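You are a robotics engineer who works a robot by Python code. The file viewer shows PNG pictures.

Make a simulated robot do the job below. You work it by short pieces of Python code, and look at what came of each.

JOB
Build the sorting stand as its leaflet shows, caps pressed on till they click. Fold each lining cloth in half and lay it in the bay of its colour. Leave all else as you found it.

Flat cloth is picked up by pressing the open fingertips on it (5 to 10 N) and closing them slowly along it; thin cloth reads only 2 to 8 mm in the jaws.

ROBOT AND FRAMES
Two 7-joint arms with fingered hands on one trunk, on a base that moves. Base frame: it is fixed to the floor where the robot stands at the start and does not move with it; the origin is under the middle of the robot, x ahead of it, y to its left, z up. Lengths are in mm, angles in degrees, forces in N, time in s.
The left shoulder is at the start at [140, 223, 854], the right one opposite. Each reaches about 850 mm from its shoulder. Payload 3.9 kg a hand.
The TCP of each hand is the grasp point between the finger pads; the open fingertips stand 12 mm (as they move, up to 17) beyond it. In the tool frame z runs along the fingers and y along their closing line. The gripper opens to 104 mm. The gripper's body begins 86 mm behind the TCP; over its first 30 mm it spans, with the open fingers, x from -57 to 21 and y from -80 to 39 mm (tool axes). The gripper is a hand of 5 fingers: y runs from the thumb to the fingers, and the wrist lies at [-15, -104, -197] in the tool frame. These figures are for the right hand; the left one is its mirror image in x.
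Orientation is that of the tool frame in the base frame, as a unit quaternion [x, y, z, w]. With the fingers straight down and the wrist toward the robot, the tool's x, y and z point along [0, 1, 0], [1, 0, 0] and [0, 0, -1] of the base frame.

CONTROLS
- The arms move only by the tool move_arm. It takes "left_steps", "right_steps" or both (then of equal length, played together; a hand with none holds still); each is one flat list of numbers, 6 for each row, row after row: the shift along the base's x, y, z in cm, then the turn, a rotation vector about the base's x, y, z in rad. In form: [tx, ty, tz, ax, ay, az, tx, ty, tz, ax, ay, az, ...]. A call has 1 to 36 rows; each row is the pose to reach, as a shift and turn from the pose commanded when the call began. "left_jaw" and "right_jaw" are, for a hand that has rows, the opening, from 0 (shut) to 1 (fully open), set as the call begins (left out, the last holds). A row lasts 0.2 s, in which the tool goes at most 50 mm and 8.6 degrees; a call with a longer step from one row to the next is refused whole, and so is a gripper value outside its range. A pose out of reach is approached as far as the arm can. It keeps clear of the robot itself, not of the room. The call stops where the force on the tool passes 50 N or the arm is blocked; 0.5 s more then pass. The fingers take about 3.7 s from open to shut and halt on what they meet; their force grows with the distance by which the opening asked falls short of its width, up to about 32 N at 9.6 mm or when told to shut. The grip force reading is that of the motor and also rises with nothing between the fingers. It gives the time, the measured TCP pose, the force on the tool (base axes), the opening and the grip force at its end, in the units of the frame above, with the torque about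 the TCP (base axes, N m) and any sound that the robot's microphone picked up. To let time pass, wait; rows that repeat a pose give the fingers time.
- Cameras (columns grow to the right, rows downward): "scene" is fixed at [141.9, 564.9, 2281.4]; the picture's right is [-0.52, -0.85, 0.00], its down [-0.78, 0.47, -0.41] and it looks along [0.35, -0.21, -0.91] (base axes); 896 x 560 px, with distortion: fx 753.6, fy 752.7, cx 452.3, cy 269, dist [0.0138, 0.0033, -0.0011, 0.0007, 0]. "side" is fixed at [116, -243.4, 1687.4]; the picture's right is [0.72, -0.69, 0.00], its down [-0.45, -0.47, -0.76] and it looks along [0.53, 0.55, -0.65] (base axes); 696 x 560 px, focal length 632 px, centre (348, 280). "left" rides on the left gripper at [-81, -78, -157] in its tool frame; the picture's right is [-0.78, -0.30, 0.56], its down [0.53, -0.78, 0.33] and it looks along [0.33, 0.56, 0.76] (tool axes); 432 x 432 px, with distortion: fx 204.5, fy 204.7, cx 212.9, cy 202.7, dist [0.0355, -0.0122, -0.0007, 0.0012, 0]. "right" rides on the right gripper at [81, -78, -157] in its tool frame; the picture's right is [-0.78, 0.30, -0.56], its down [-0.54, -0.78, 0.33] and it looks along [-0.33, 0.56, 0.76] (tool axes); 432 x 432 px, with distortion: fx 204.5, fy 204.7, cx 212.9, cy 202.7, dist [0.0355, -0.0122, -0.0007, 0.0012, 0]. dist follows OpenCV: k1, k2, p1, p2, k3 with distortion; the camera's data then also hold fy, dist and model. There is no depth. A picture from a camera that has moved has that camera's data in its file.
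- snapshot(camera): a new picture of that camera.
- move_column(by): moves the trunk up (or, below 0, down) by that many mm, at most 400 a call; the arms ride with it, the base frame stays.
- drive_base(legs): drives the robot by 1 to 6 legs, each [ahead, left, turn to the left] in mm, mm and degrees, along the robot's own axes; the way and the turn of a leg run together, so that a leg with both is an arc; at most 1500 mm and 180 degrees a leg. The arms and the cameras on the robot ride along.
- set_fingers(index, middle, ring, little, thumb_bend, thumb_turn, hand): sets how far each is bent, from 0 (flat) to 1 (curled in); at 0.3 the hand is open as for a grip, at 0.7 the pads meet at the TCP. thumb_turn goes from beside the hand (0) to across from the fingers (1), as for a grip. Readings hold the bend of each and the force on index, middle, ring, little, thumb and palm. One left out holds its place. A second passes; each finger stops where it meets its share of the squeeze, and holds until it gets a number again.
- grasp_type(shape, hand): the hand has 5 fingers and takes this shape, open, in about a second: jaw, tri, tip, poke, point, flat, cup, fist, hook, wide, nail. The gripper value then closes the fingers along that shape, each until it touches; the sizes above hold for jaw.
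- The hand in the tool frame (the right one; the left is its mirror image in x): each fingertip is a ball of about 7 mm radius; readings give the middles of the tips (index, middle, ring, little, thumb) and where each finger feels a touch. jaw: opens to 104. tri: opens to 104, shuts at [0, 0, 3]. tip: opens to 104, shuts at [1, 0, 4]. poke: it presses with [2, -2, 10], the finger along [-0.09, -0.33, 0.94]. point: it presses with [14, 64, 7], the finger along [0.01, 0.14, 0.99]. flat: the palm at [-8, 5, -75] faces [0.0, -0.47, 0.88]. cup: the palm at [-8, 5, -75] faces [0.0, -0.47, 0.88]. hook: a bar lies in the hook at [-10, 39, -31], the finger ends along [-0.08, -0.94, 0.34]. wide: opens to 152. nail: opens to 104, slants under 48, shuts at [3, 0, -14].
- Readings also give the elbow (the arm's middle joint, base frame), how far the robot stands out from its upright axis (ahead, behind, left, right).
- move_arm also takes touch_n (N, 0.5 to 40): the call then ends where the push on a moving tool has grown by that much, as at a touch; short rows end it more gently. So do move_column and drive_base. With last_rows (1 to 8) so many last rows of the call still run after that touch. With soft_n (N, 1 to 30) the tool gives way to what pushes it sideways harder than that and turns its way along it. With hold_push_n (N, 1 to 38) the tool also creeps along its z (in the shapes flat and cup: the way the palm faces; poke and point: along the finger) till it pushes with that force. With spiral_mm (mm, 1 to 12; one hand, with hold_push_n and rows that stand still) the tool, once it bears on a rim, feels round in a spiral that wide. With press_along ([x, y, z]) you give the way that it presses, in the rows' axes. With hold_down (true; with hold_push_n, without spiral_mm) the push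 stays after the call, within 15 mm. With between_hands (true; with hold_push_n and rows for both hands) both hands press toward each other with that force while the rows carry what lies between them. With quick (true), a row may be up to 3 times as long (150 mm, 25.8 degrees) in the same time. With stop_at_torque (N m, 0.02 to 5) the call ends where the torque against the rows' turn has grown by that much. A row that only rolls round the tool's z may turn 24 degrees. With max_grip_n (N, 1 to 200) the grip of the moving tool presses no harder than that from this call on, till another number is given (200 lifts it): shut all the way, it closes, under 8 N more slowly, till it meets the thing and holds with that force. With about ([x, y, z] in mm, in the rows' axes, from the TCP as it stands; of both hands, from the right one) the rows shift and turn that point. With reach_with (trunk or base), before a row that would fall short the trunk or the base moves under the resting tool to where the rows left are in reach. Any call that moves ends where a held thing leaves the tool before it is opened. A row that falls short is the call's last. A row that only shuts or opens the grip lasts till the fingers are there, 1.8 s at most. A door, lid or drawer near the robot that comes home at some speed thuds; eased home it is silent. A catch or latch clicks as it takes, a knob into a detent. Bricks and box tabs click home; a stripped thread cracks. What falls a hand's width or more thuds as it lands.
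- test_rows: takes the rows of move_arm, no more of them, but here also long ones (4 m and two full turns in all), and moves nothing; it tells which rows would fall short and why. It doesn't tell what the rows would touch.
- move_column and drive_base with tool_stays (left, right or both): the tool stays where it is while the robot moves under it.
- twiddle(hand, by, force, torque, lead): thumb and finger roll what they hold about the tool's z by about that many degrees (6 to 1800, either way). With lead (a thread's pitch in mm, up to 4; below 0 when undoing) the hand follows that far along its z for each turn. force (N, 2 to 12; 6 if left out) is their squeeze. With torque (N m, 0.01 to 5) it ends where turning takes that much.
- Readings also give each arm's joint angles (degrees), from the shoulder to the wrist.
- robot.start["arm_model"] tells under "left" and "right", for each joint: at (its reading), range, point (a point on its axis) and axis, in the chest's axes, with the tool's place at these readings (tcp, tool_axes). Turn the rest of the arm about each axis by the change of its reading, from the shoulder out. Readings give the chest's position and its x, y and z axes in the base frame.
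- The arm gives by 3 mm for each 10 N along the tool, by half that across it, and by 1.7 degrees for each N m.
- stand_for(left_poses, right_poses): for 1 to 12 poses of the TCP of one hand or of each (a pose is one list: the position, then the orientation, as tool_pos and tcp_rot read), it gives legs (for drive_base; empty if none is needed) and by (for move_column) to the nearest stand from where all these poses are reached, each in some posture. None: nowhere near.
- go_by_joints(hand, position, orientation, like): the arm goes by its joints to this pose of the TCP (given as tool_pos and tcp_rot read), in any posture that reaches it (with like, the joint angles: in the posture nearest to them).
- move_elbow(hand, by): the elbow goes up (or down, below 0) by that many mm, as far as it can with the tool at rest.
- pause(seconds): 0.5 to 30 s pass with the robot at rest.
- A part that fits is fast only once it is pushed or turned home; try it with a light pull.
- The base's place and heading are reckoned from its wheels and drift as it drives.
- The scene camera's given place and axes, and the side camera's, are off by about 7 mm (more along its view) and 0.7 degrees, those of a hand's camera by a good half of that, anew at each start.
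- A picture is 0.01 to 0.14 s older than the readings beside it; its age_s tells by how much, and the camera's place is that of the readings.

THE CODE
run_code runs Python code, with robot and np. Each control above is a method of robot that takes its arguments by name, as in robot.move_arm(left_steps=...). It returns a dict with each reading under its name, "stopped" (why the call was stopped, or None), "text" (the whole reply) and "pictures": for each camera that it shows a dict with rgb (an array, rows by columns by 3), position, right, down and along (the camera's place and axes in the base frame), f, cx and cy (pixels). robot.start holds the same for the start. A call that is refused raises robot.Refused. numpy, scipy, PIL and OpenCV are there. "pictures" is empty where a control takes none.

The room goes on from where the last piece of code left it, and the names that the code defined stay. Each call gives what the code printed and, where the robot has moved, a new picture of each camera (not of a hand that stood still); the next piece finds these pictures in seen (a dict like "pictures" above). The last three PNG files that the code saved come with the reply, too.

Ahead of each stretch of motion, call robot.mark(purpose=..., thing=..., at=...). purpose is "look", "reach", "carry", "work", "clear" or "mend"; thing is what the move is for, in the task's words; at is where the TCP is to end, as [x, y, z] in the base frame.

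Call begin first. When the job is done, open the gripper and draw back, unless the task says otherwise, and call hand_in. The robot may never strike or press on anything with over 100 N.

Request:
begin()

```text
The code runs in /workdir/runs/start0.
time: 0.0
left_tool_pos: [521.6, 268.1, 981.2]
left_tcp_rot: [0.706, 0.708, -0.001, -0.001]
left_contact_force: [0.0, 0.0, 0.0]
left_moment: [0.0, 0.0, 0.0]
left_width: 103.7
left_grip_force: 0.1
left_shape: jaw
left_bend: [0.3, 0.3, 0.3, 0.3, 0.3, 0.97]
left_finger forces: [0.1, 0.0, 0.0, 0.1, 0.1, 0.0]
left_fingertips: [[-5.8, 58.2, 3.5], [10.7, 59.0, 4.2], [27.9, 60.0, 0.9], [43.5, 56.4, -18.9], [-0.7, -59.1, 2.5]]
left_joint angles: [159.2, 55.6, -78.6, 101.5, 95.6, -104.2, 46.9]
left_elbow: [288.0, 482.0, 991.0]
right_tool_pos: [446.9, -133.2, 1014.6]
right_tcp_rot: [0.707, 0.707, -0.001, 0.0]
right_contact_force: [0.0, 0.0, 0.0]
right_moment: [0.0, 0.0, 0.0]
right_width: 103.7
right_grip_force: 0.1
right_shape: jaw
right_bend: [0.3, 0.3, 0.3, 0.3, 0.3, 0.97]
right_finger forces: [0.1, 0.0, 0.0, 0.1, 0.0, 0.0]
right_fingertips: [[6.4, 57.9, 3.1], [-10.9, 59.1, 3.5], [-27.4, 58.6, 0.0], [-42.8, 57.3, -19.3], [-0.2, -59.3, 2.5]]
right_joint angles: [165.3, 37.7, -72.4, 104.6, -75.0, 110.7, -109.1]
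right_elbow: [319.0, -408.0, 1059.0]
trunk travel left (down, up): [-20.0, 371.0]
robot x, y, heading: [0.9, 0.0, -0.2]
stands out: [600.0, 460.0, 560.0, 480.0]
chest position: [107.7, 0.5, 872.1]
chest axes: [[0.8839, -0.0002, -0.4677], [-0.0001, 1.0, -0.0006], [0.4677, 0.0006, 0.8839]]
at 0 s; pictures: scene, right, left, side
```

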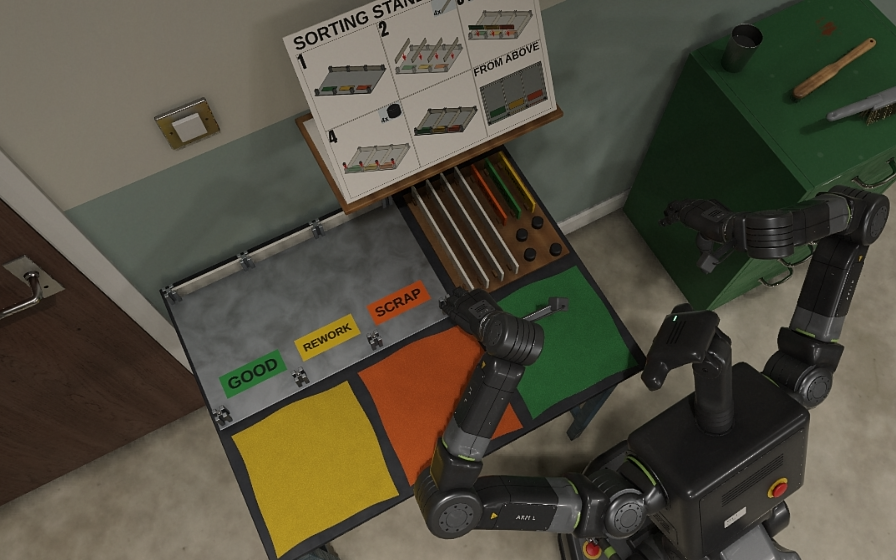

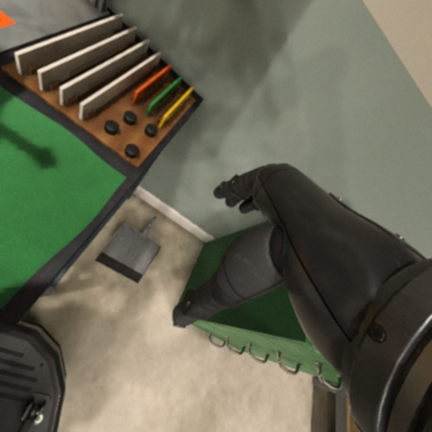

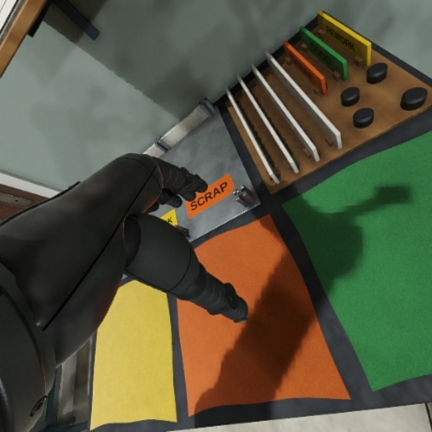

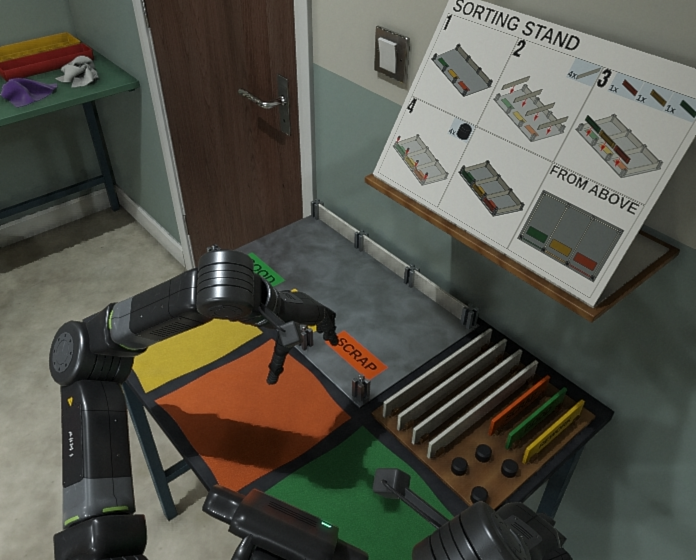

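```python
from PIL import Image
import cv2, json
S=robot.start
print(S.keys())
for k,v in S['pictures'].items():
    print(k,{kk:(vv if kk!='rgb' else vv.shape) for kk,vv in v.items()})
print(S['arm_model'])
def crop(rgb,box,s,name):
    im=Image.fromarray(np.asarray(rgb).astype(np.uint8)).crop(box)
    im=im.resize((int(im.width*s),int(im.height*s)),Image.LANCZOS); im.save(name)
crop(S['pictures']['scene']['rgb'],(270,0,570,210),5,'a.png')
crop(S['pictures']['side']['rgb'],(360,0,696,320),4,'b.png')
crop(S['pictures']['scene']['rgb'],(150,130,660,560),3,'c.png')
```

```text
dict_keys(['stopped', 'text', 'time', 'left_tool_pos', 'left_tcp_rot', 'left_contact_force', 'left_moment', 'left_width', 'left_grip_force', 'left_shape', 'left_bend', 'left_finger forces', 'left_fingertips', 'left_joint angles', 'left_elbow', 'right_tool_pos', 'right_tcp_rot', 'right_contact_force', 'right_moment', 'right_width', 'right_grip_force', 'right_shape', 'right_bend', 'right_finger forces', 'right_fingertips', 'right_joint angles', 'right_elbow', 'trunk travel left (down, up)', 'robot x, y, heading', 'stands out', 'chest position', 'chest axes', 'pictures', 'arm_model'])
scene {'position': array([ 141.9,  564.9, 2281.4]), 'right': array([-0.5187, -0.855 ,  0.    ]), 'down': array([-0.7784,  0.4722, -0.4137]), 'along': array([ 0.3537, -0.2146, -0.9104]), 'f': 753.6, 'cx': 452.3, 'cy': 269.0, 'fy': 752.7, 'dist': array([ 0.0138,  0.0033, -0.0011,  0.0007,  0.    ]), 'model': 'radial', 'age_s': 0.084, 'rgb': (560, 896, 3)}
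right {'position': array([ 369.8,  -51.4, 1171.1]), 'right': array([ 0.2987, -0.7743,  0.5579]), 'down': array([-0.7771, -0.5367, -0.3286]), 'along': array([ 0.5539, -0.3354, -0.7621]), 'f': 204.5, 'cx': 212.9, 'cy': 202.7, 'fy': 204.7, 'dist': array([ 0.0355, -0.0122, -0.0007,  0.0012,  0.    ]), 'model': 'radial', 'age_s': 0.077, 'rgb': (432, 432, 3)}
left {'position': array([ 444.9,  186.2, 1139.4]), 'right': array([-0.296 , -0.7778, -0.5544]), 'down': array([-0.7788,  0.5325, -0.3314]), 'along': array([ 0.553 ,  0.3337, -0.7634]), 'f': 204.5, 'cx': 212.9, 'cy': 202.7, 'fy': 204.7, 'dist': array([ 0.0355, -0.0122, -0.0007,  0.0012,  0.    ]), 'model': 'radial', 'age_s': 0.071, 'rgb': (432, 432, 3)}
side {'position': array([ 116. , -243.4, 1687.4]), 'right': array([ 0.7243, -0.6895,  0.    ]), 'down': array([-0.445 , -0.4674, -0.7639]), 'along': array([ 0.5267,  0.5533, -0.6454]), 'f': 632.4, 'cx': 348.0, 'cy': 280.0, 'age_s': 0.074, 'rgb': (560, 696, 3)}
{'left': {'at': [159.19, 55.62, -78.6, 101.55, 95.57, -104.24, 46.93], 'range': [[-66.0, 170.0], [-23.0, 147.0], [-147.0, 147.0], [2.0, 144.0], [-164.0, 164.0], [-115.0, 115.0], [-172.0, 172.0]], 'point': [[36.9, 153.0, -0.3], [36.9, 222.5, -0.3], [56.4, 303.6, 51.7], [104.0, 481.7, 189.6], [113.9, 427.2, 271.3], [125.9, 281.6, 416.1], [175.7, 281.7, 392.8]], 'axis': [[0.0003, -1.0, -0.0005], [-0.9359, -0.0005, 0.3522], [-0.1986, -0.8251, -0.5289], [0.975, -0.1112, -0.1926], [-0.0583, 0.7079, -0.7039], [-0.3083, -0.6834, -0.6617], [-0.906, -0.0012, 0.4233]], 'slides': [False, False, False, False, False, False, False], 'tcp': [310.6, 266.9, 290.8], 'tool_axes': [[-0.0015, 1.0, -0.0002], [0.8833, 0.0014, 0.4688], [0.4688, 0.0005, -0.8833]]}, 'right': {'at': [165.26, 37.68, -72.43, 104.63, -75.04, 110.72, -109.07], 'range':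 [[-66.0, 170.0], [-23.0, 147.0], [-147.0, 147.0], [2.0, 144.0], [-164.0, 164.0], [-115.0, 115.0], [-172.0, 172.0]], 'point': [[37.0, -154.1, -0.5], [37.0, -223.6, -0.5], [56.6, -283.7, 74.8], [99.3, -408.9, 263.2], [83.9, -331.3, 322.4], [44.5, -149.5, 410.1], [94.3, -149.5, 386.8]], 'axis': [[0.0003, -1.0, -0.0005], [0.9679, 0.0004, -0.2513], [0.199, -0.6117, 0.7657], [-0.9691, -0.2392, 0.0608], [-0.1915, 0.8842, 0.4261], [-0.4006, 0.326, -0.8563], [0.9058, 0.0002, -0.4236]], 'slides': [False, False, False, False, False, False, False], 'tcp': [229.2, -134.5, 284.7], 'tool_axes': [[-0.0005, 1.0, -0.0006], [0.8835, 0.0007, 0.4685], [0.4685, -0.0003, -0.8835]]}}
at 0 s; pictures: a.png, b.png, c.png
```

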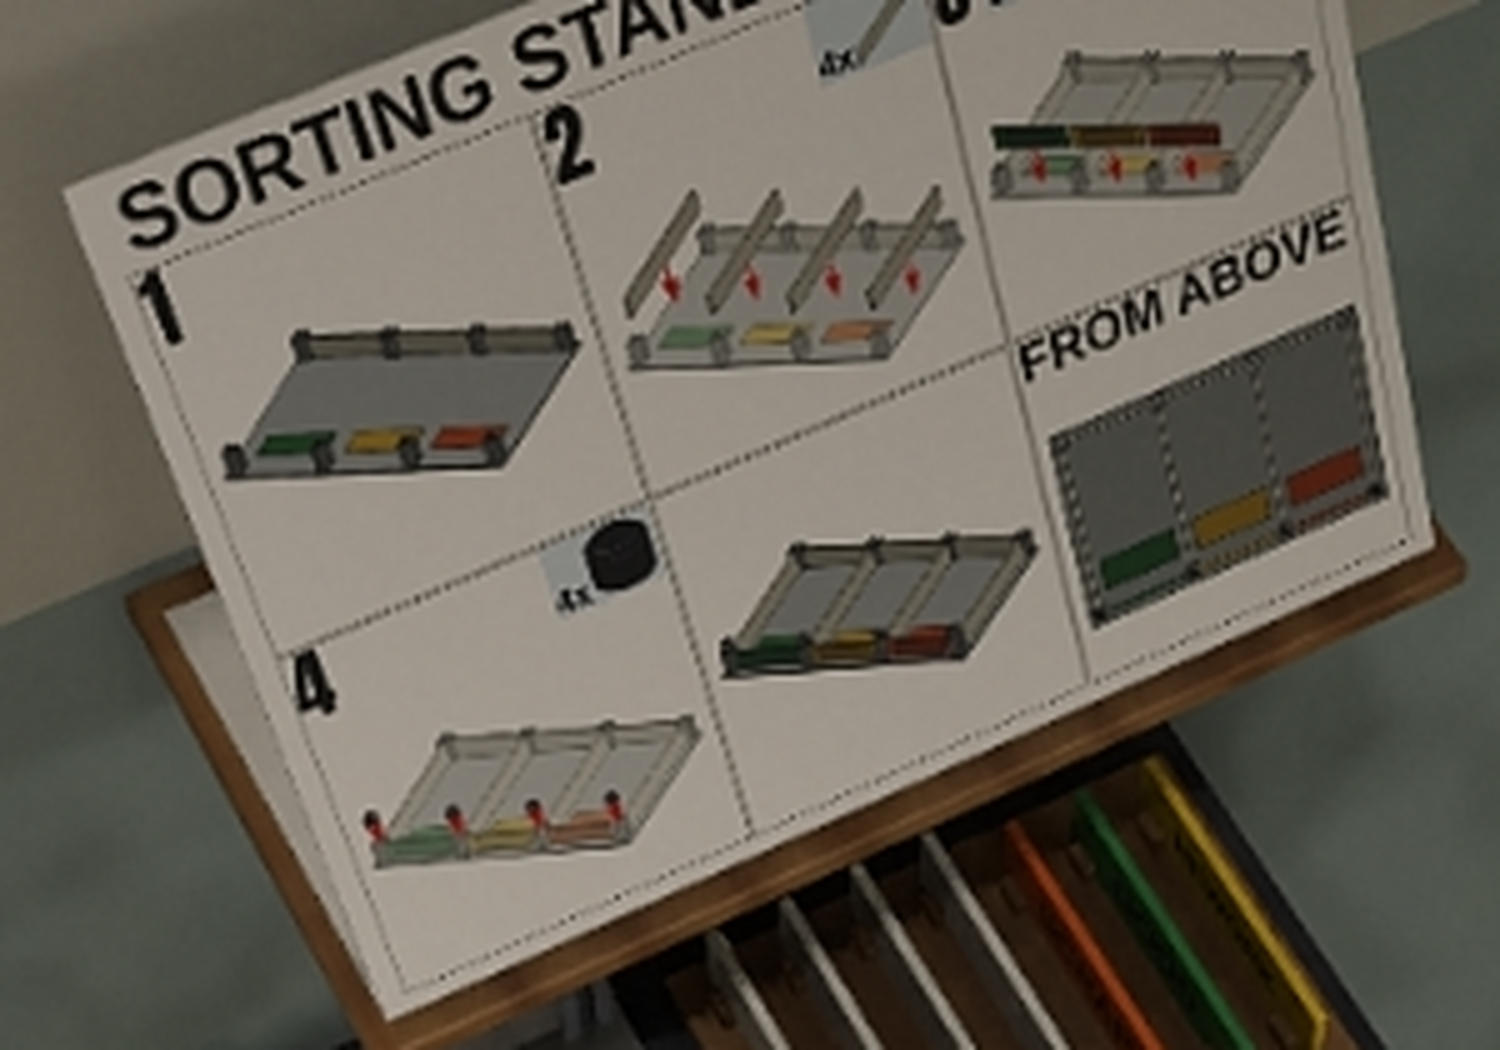

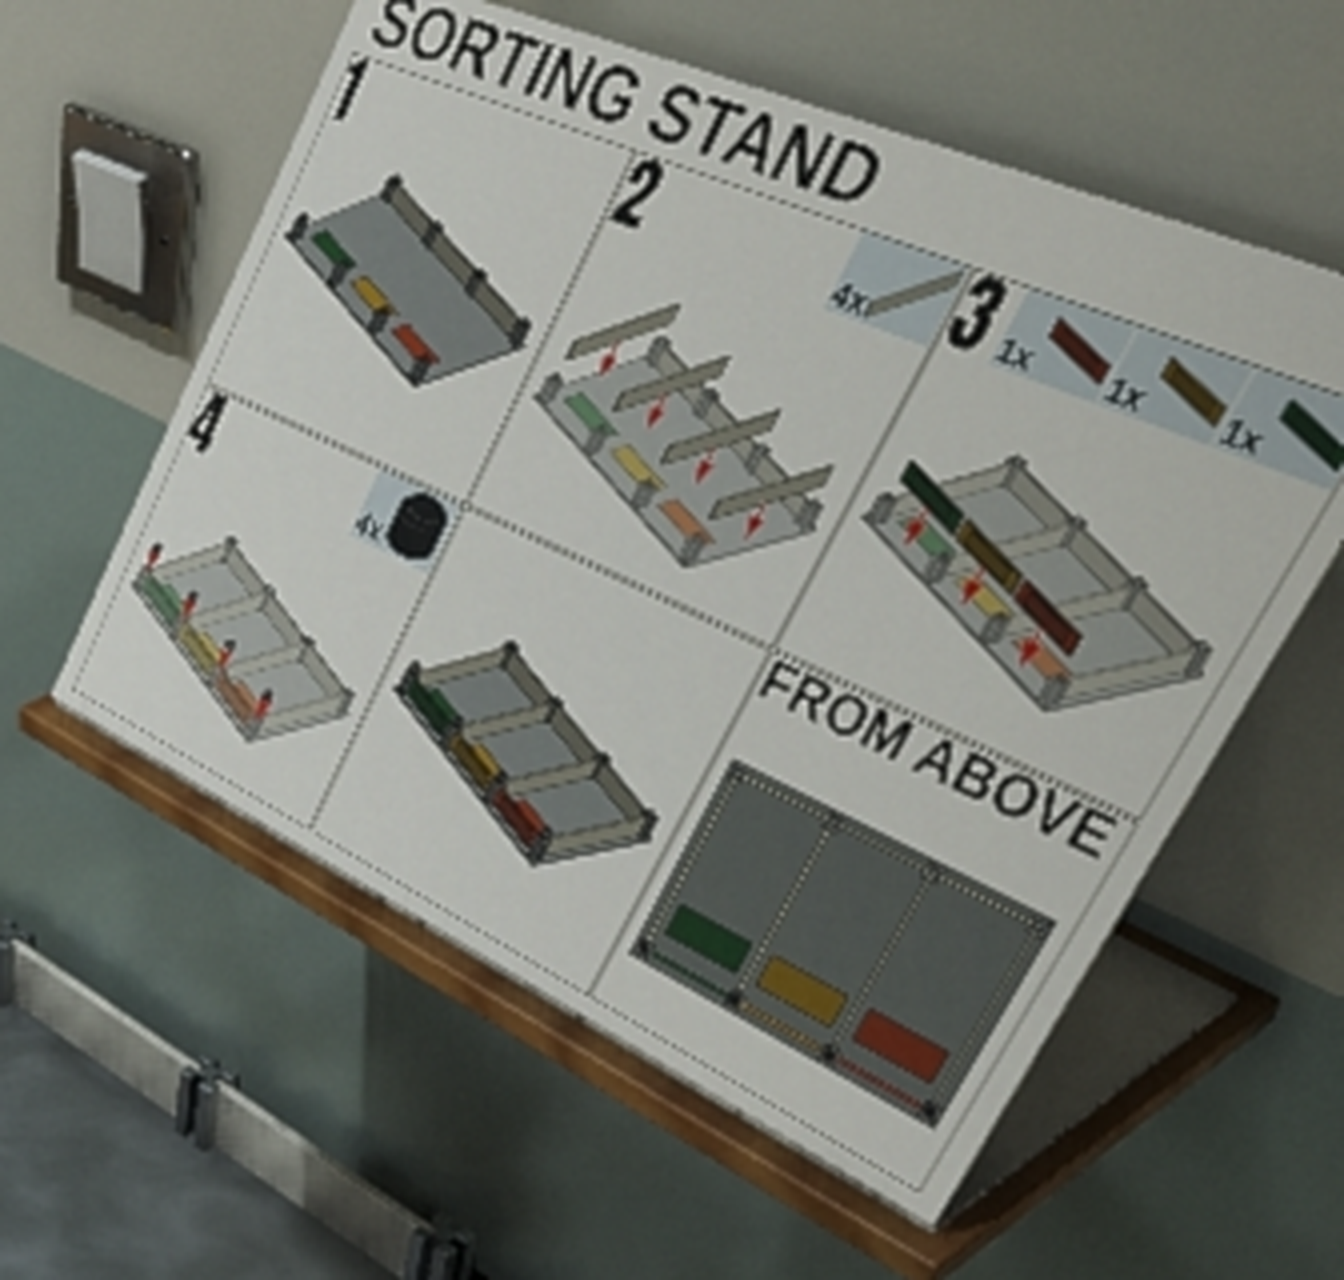

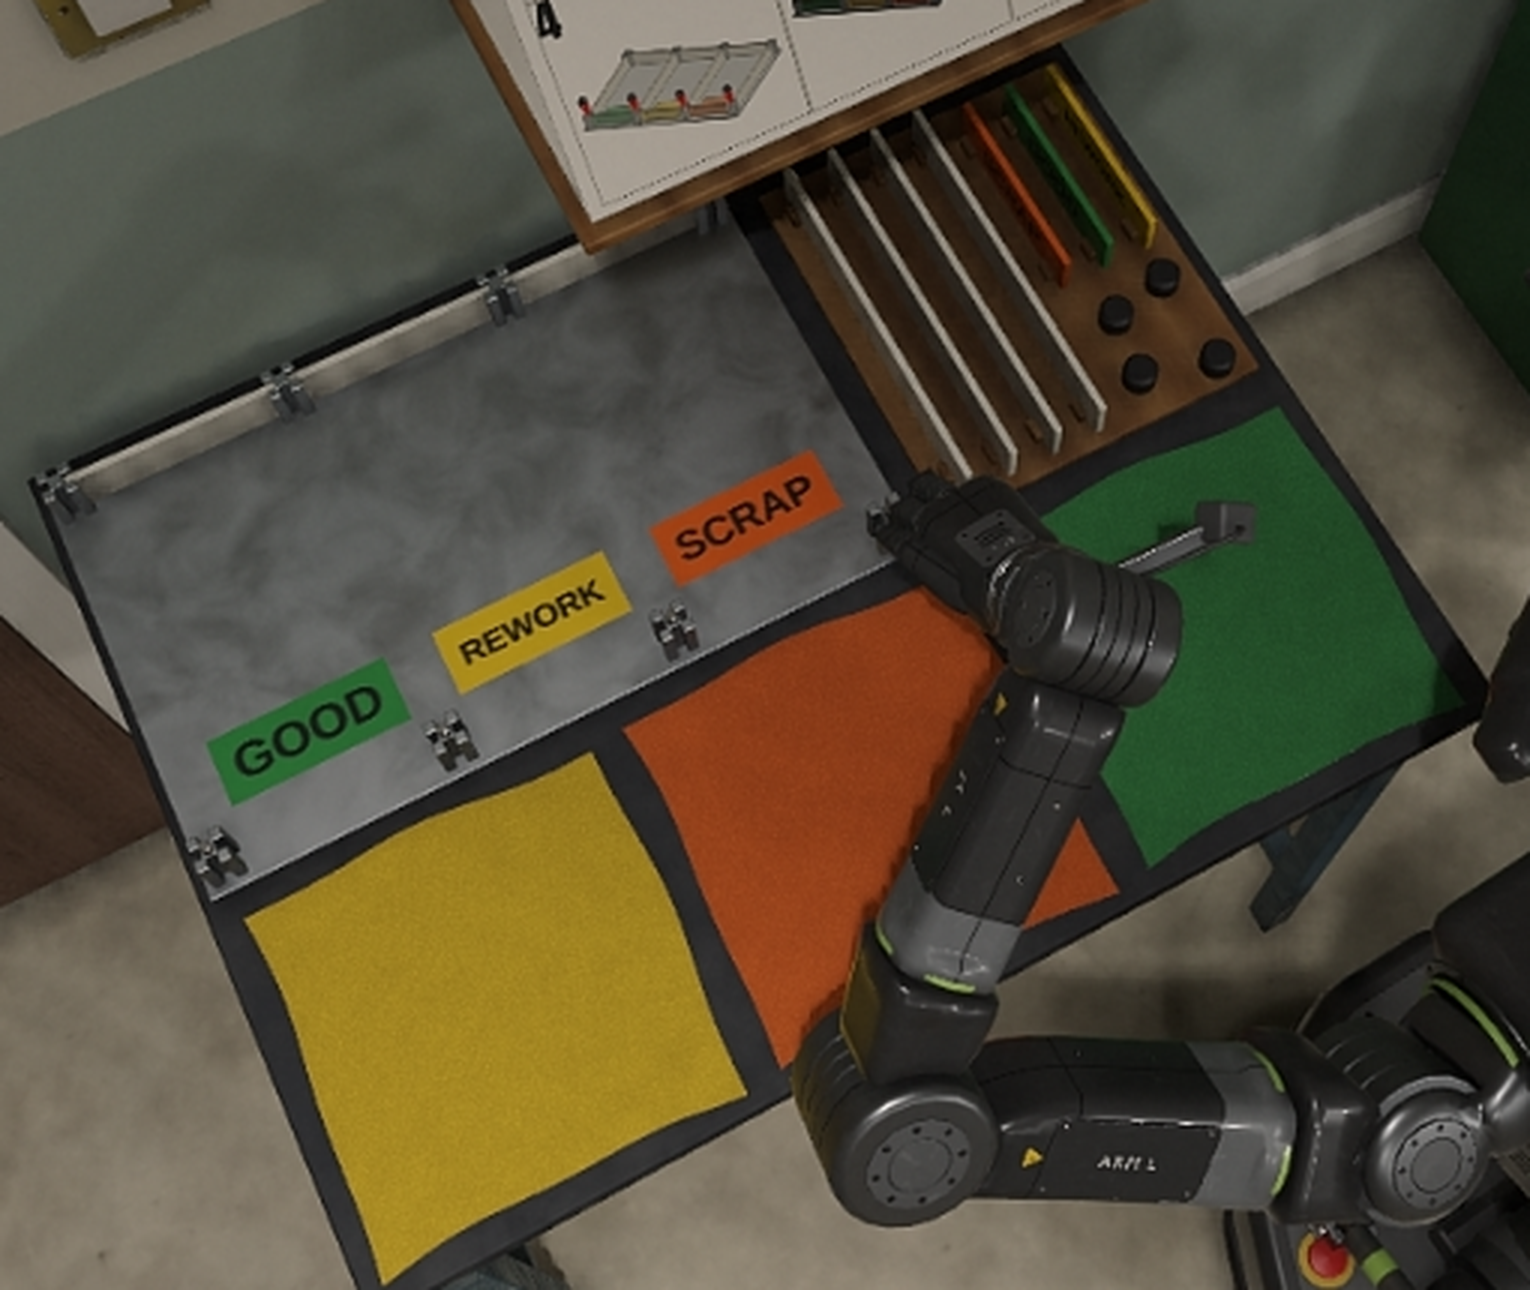

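```python
from scipy.spatial.transform import Rotation as Rot
from scipy.optimize import least_squares
from PIL import ImageDraw
np.set_printoptions(precision=2,suppress=True,linewidth=160)
P0=S['pictures']
def Kof(c): return np.array([[c['f'],0,c['cx']],[0,c.get('fy',c['f']),c['cy']],[0,0,1.]])
def Dof(c): return np.array(c.get('dist',np.zeros(5)),float)
def Rof(c):
    R=np.array([c['right'],c['down'],c['along']],float)
    u,s,vt=np.linalg.svd(R); return u@vt
def proj(c,X):
    X=np.asarray(X,float); sh=X.shape[:-1]
    Y=(X.reshape(-1,3)-c['position'])@Rof(c).T
    x=Y[:,0]/Y[:,2]; y=Y[:,1]/Y[:,2]; k1,k2,p1,p2,k3=Dof(c); r2=x*x+y*y
    r2c=np.minimum(r2,3.0)
    g=1+k1*r2c+k2*r2c**2+k3*r2c**3
    xd=x*g+2*p1*x*y+p2*(r2+2*x*x); yd=y*g+p1*(r2+2*y*y)+2*p2*x*y
    K=Kof(c); o=np.stack([K[0,0]*xd+K[0,2],K[1,1]*yd+K[1,2]],-1)
    o[Y[:,2]<=1]=-1e4
    return o.reshape(sh+(2,))
def ray(c,uv):
    p=cv2.undistortPointsIter(np.array(uv,float).reshape(1,1,2),Kof(c),Dof(c),None,None,(3,50,1e-9)).ravel()
    d=Rof(c).T@np.array([p[0],p[1],1]); return d/np.linalg.norm(d)
def onz(c,uv,z):
    d=ray(c,uv); return c['position']+d*(z-c['position'][2])/d[2]
def tri(*obs):
    A=np.zeros((3,3));b=np.zeros(3)
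    for c,uv in obs:
        d=ray(c,uv);M=np.eye(3)-np.outer(d,d);A+=M;b+=M@c['position']
    X=np.linalg.solve(A,b)
    return X,[np.round(proj(c,X)-uv,1) for c,uv in obs]
def zoom(c,box,s,name=None,pts=None,step=10,gamma=1.0):
    rgb=np.asarray(c['rgb']).astype(float)
    rgb=(255*(rgb/255)**gamma).astype(np.uint8)
    im=Image.fromarray(rgb).crop(box)
    im=im.resize((int(im.width*s),int(im.height*s)),Image.BICUBIC)
    d=ImageDraw.Draw(im)
    for u in range((box[0]//step+1)*step,box[2],step):
        x=(u-box[0]+.5)*s; d.line([(x,0),(x,8)],fill=(0,255,255)); d.text((x+2,8),str(u),fill=(0,255,255))
    for v in range((box[1]//step+1)*step,box[3],step):
        y=(v-box[1]+.5)*s; d.line([(0,y),(8,y)],fill=(0,255,255)); d.text((10,y-5),str(v),fill=(0,255,255))
    if pts is not None:
        for p in np.asarray(pts).reshape(-1,2):
            x=(p[0]-box[0]+.5)*s;y=(p[1]-box[1]+.5)*s
            d.ellipse([x-2,y-2,x+2,y+2],fill=(255,0,255))
    if name: im.save(name)
    return im
zoom(P0['side'],(330,290,630,520),5,'a.png',step=20,gamma=.7)
zoom(P0['scene'],(390,130,590,310),7,'b.png',step=20,gamma=.7)
zoom(P0['left'],(190,0,432,230),6,'c.png',step=20,gamma=.7)
```

```text
at 0 s; pictures: a.png, b.png, c.png
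```

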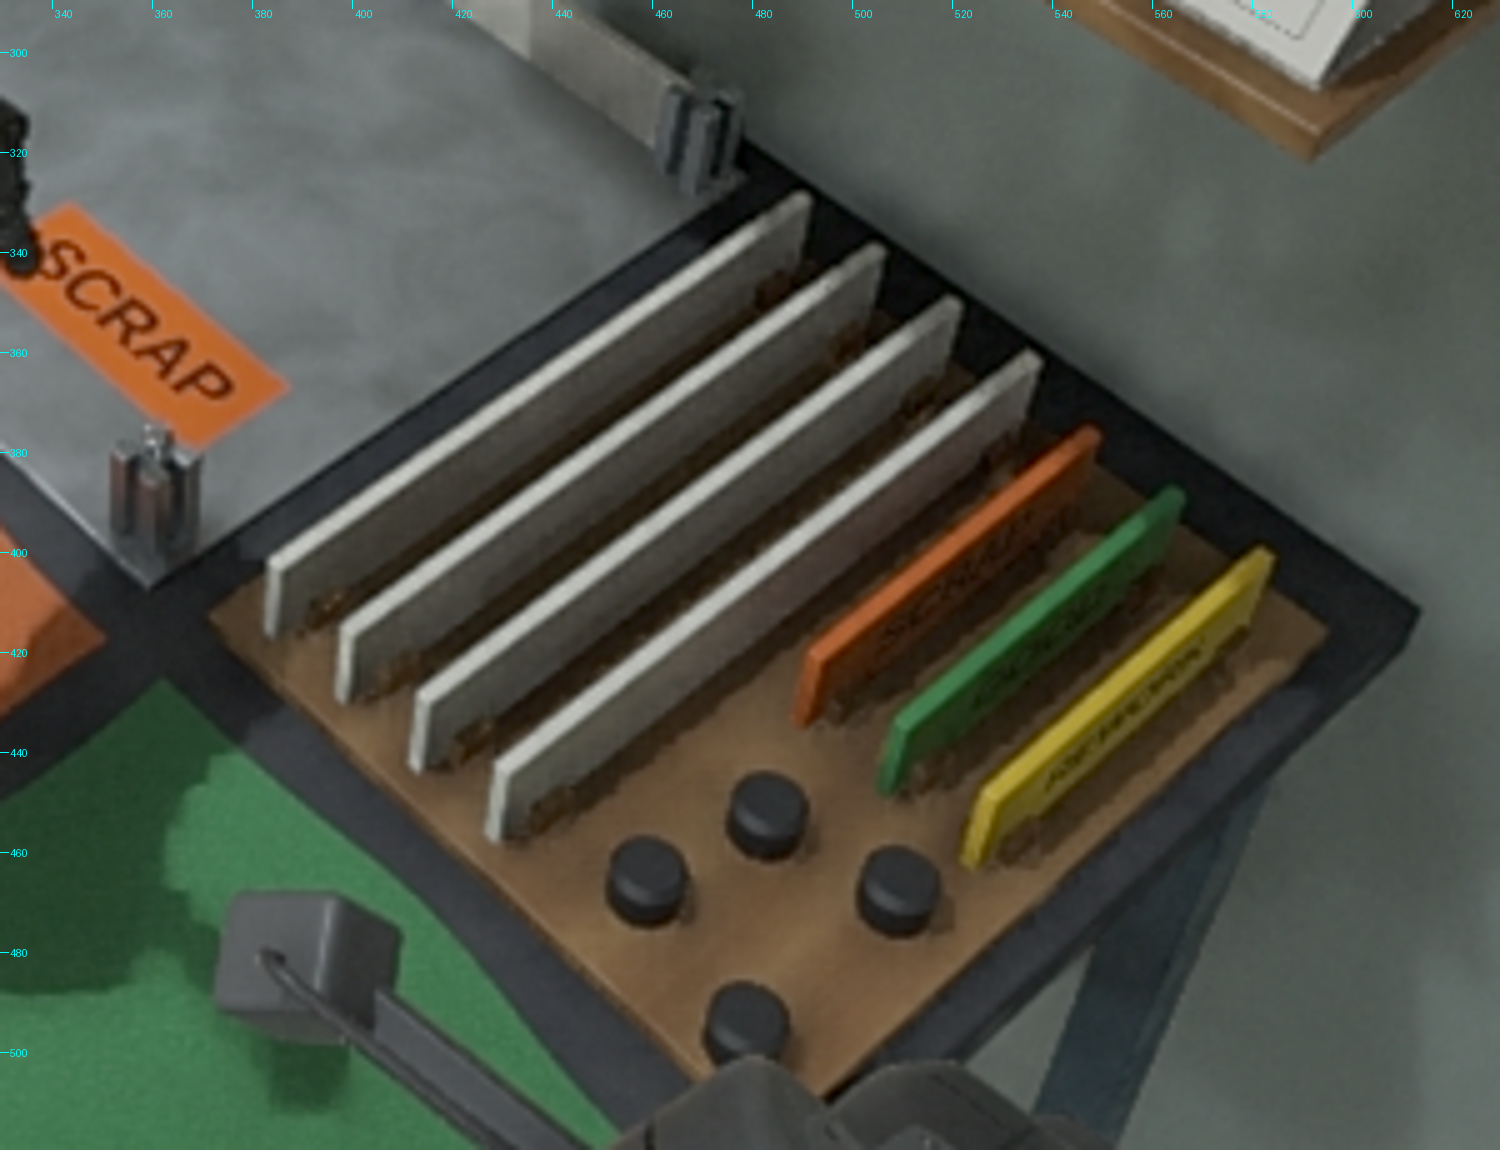

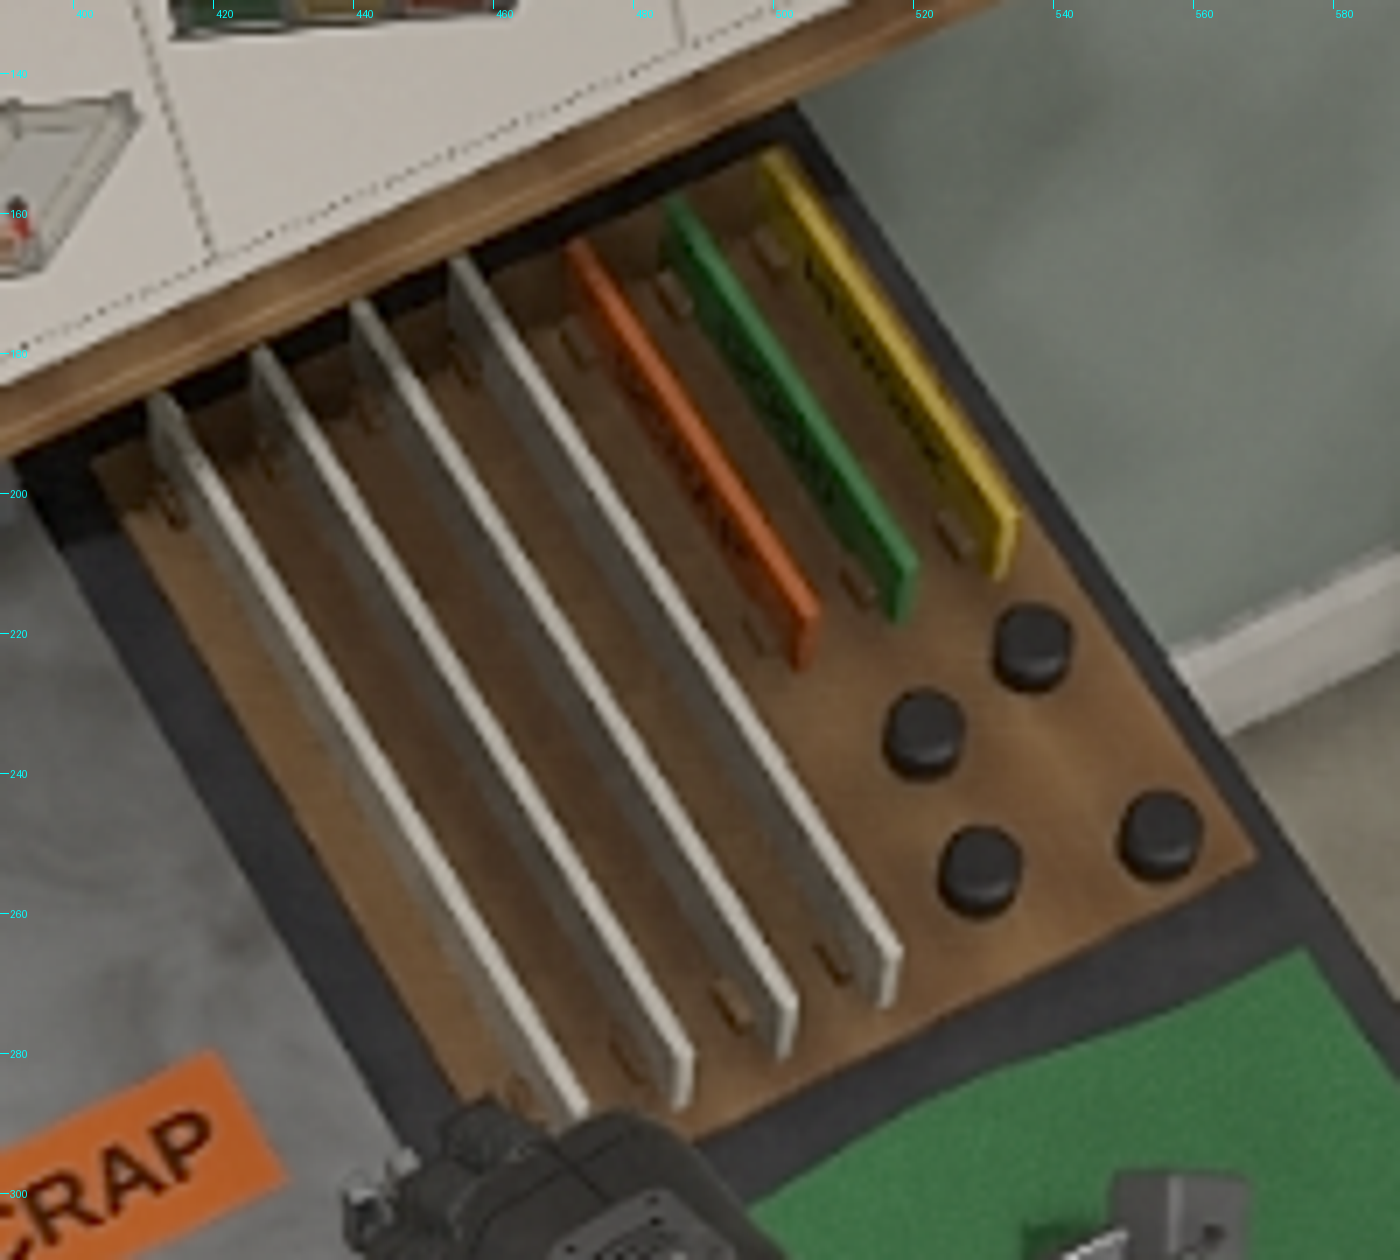

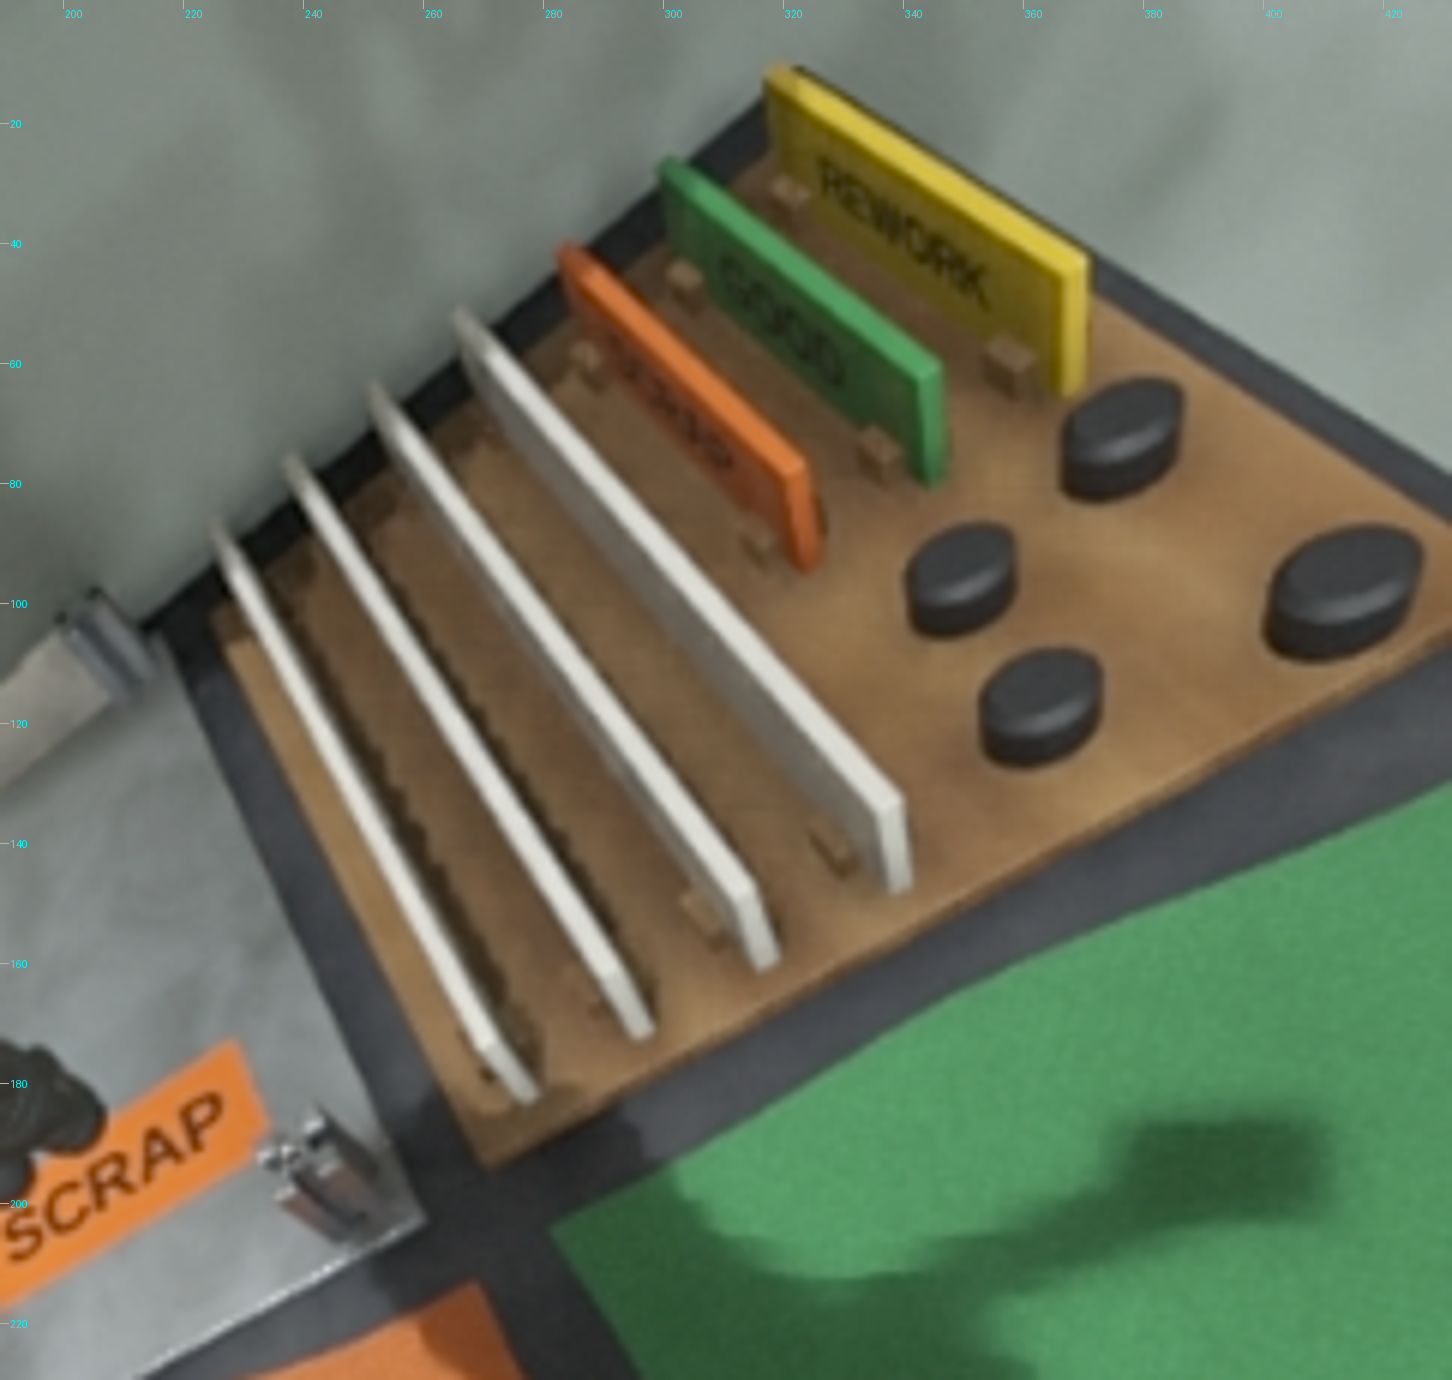

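```python
zoom(P0['right'],(0,0,220,210),6,'a.png',step=20,gamma=.7)
zoom(P0['side'],(120,190,430,490),5,'b.png',step=20,gamma=.7)
zoom(P0['scene'],(150,190,450,440),5,'c.png',step=20,gamma=.7)
```

```text
at 0 s; pictures: a.png, b.png, c.png
```

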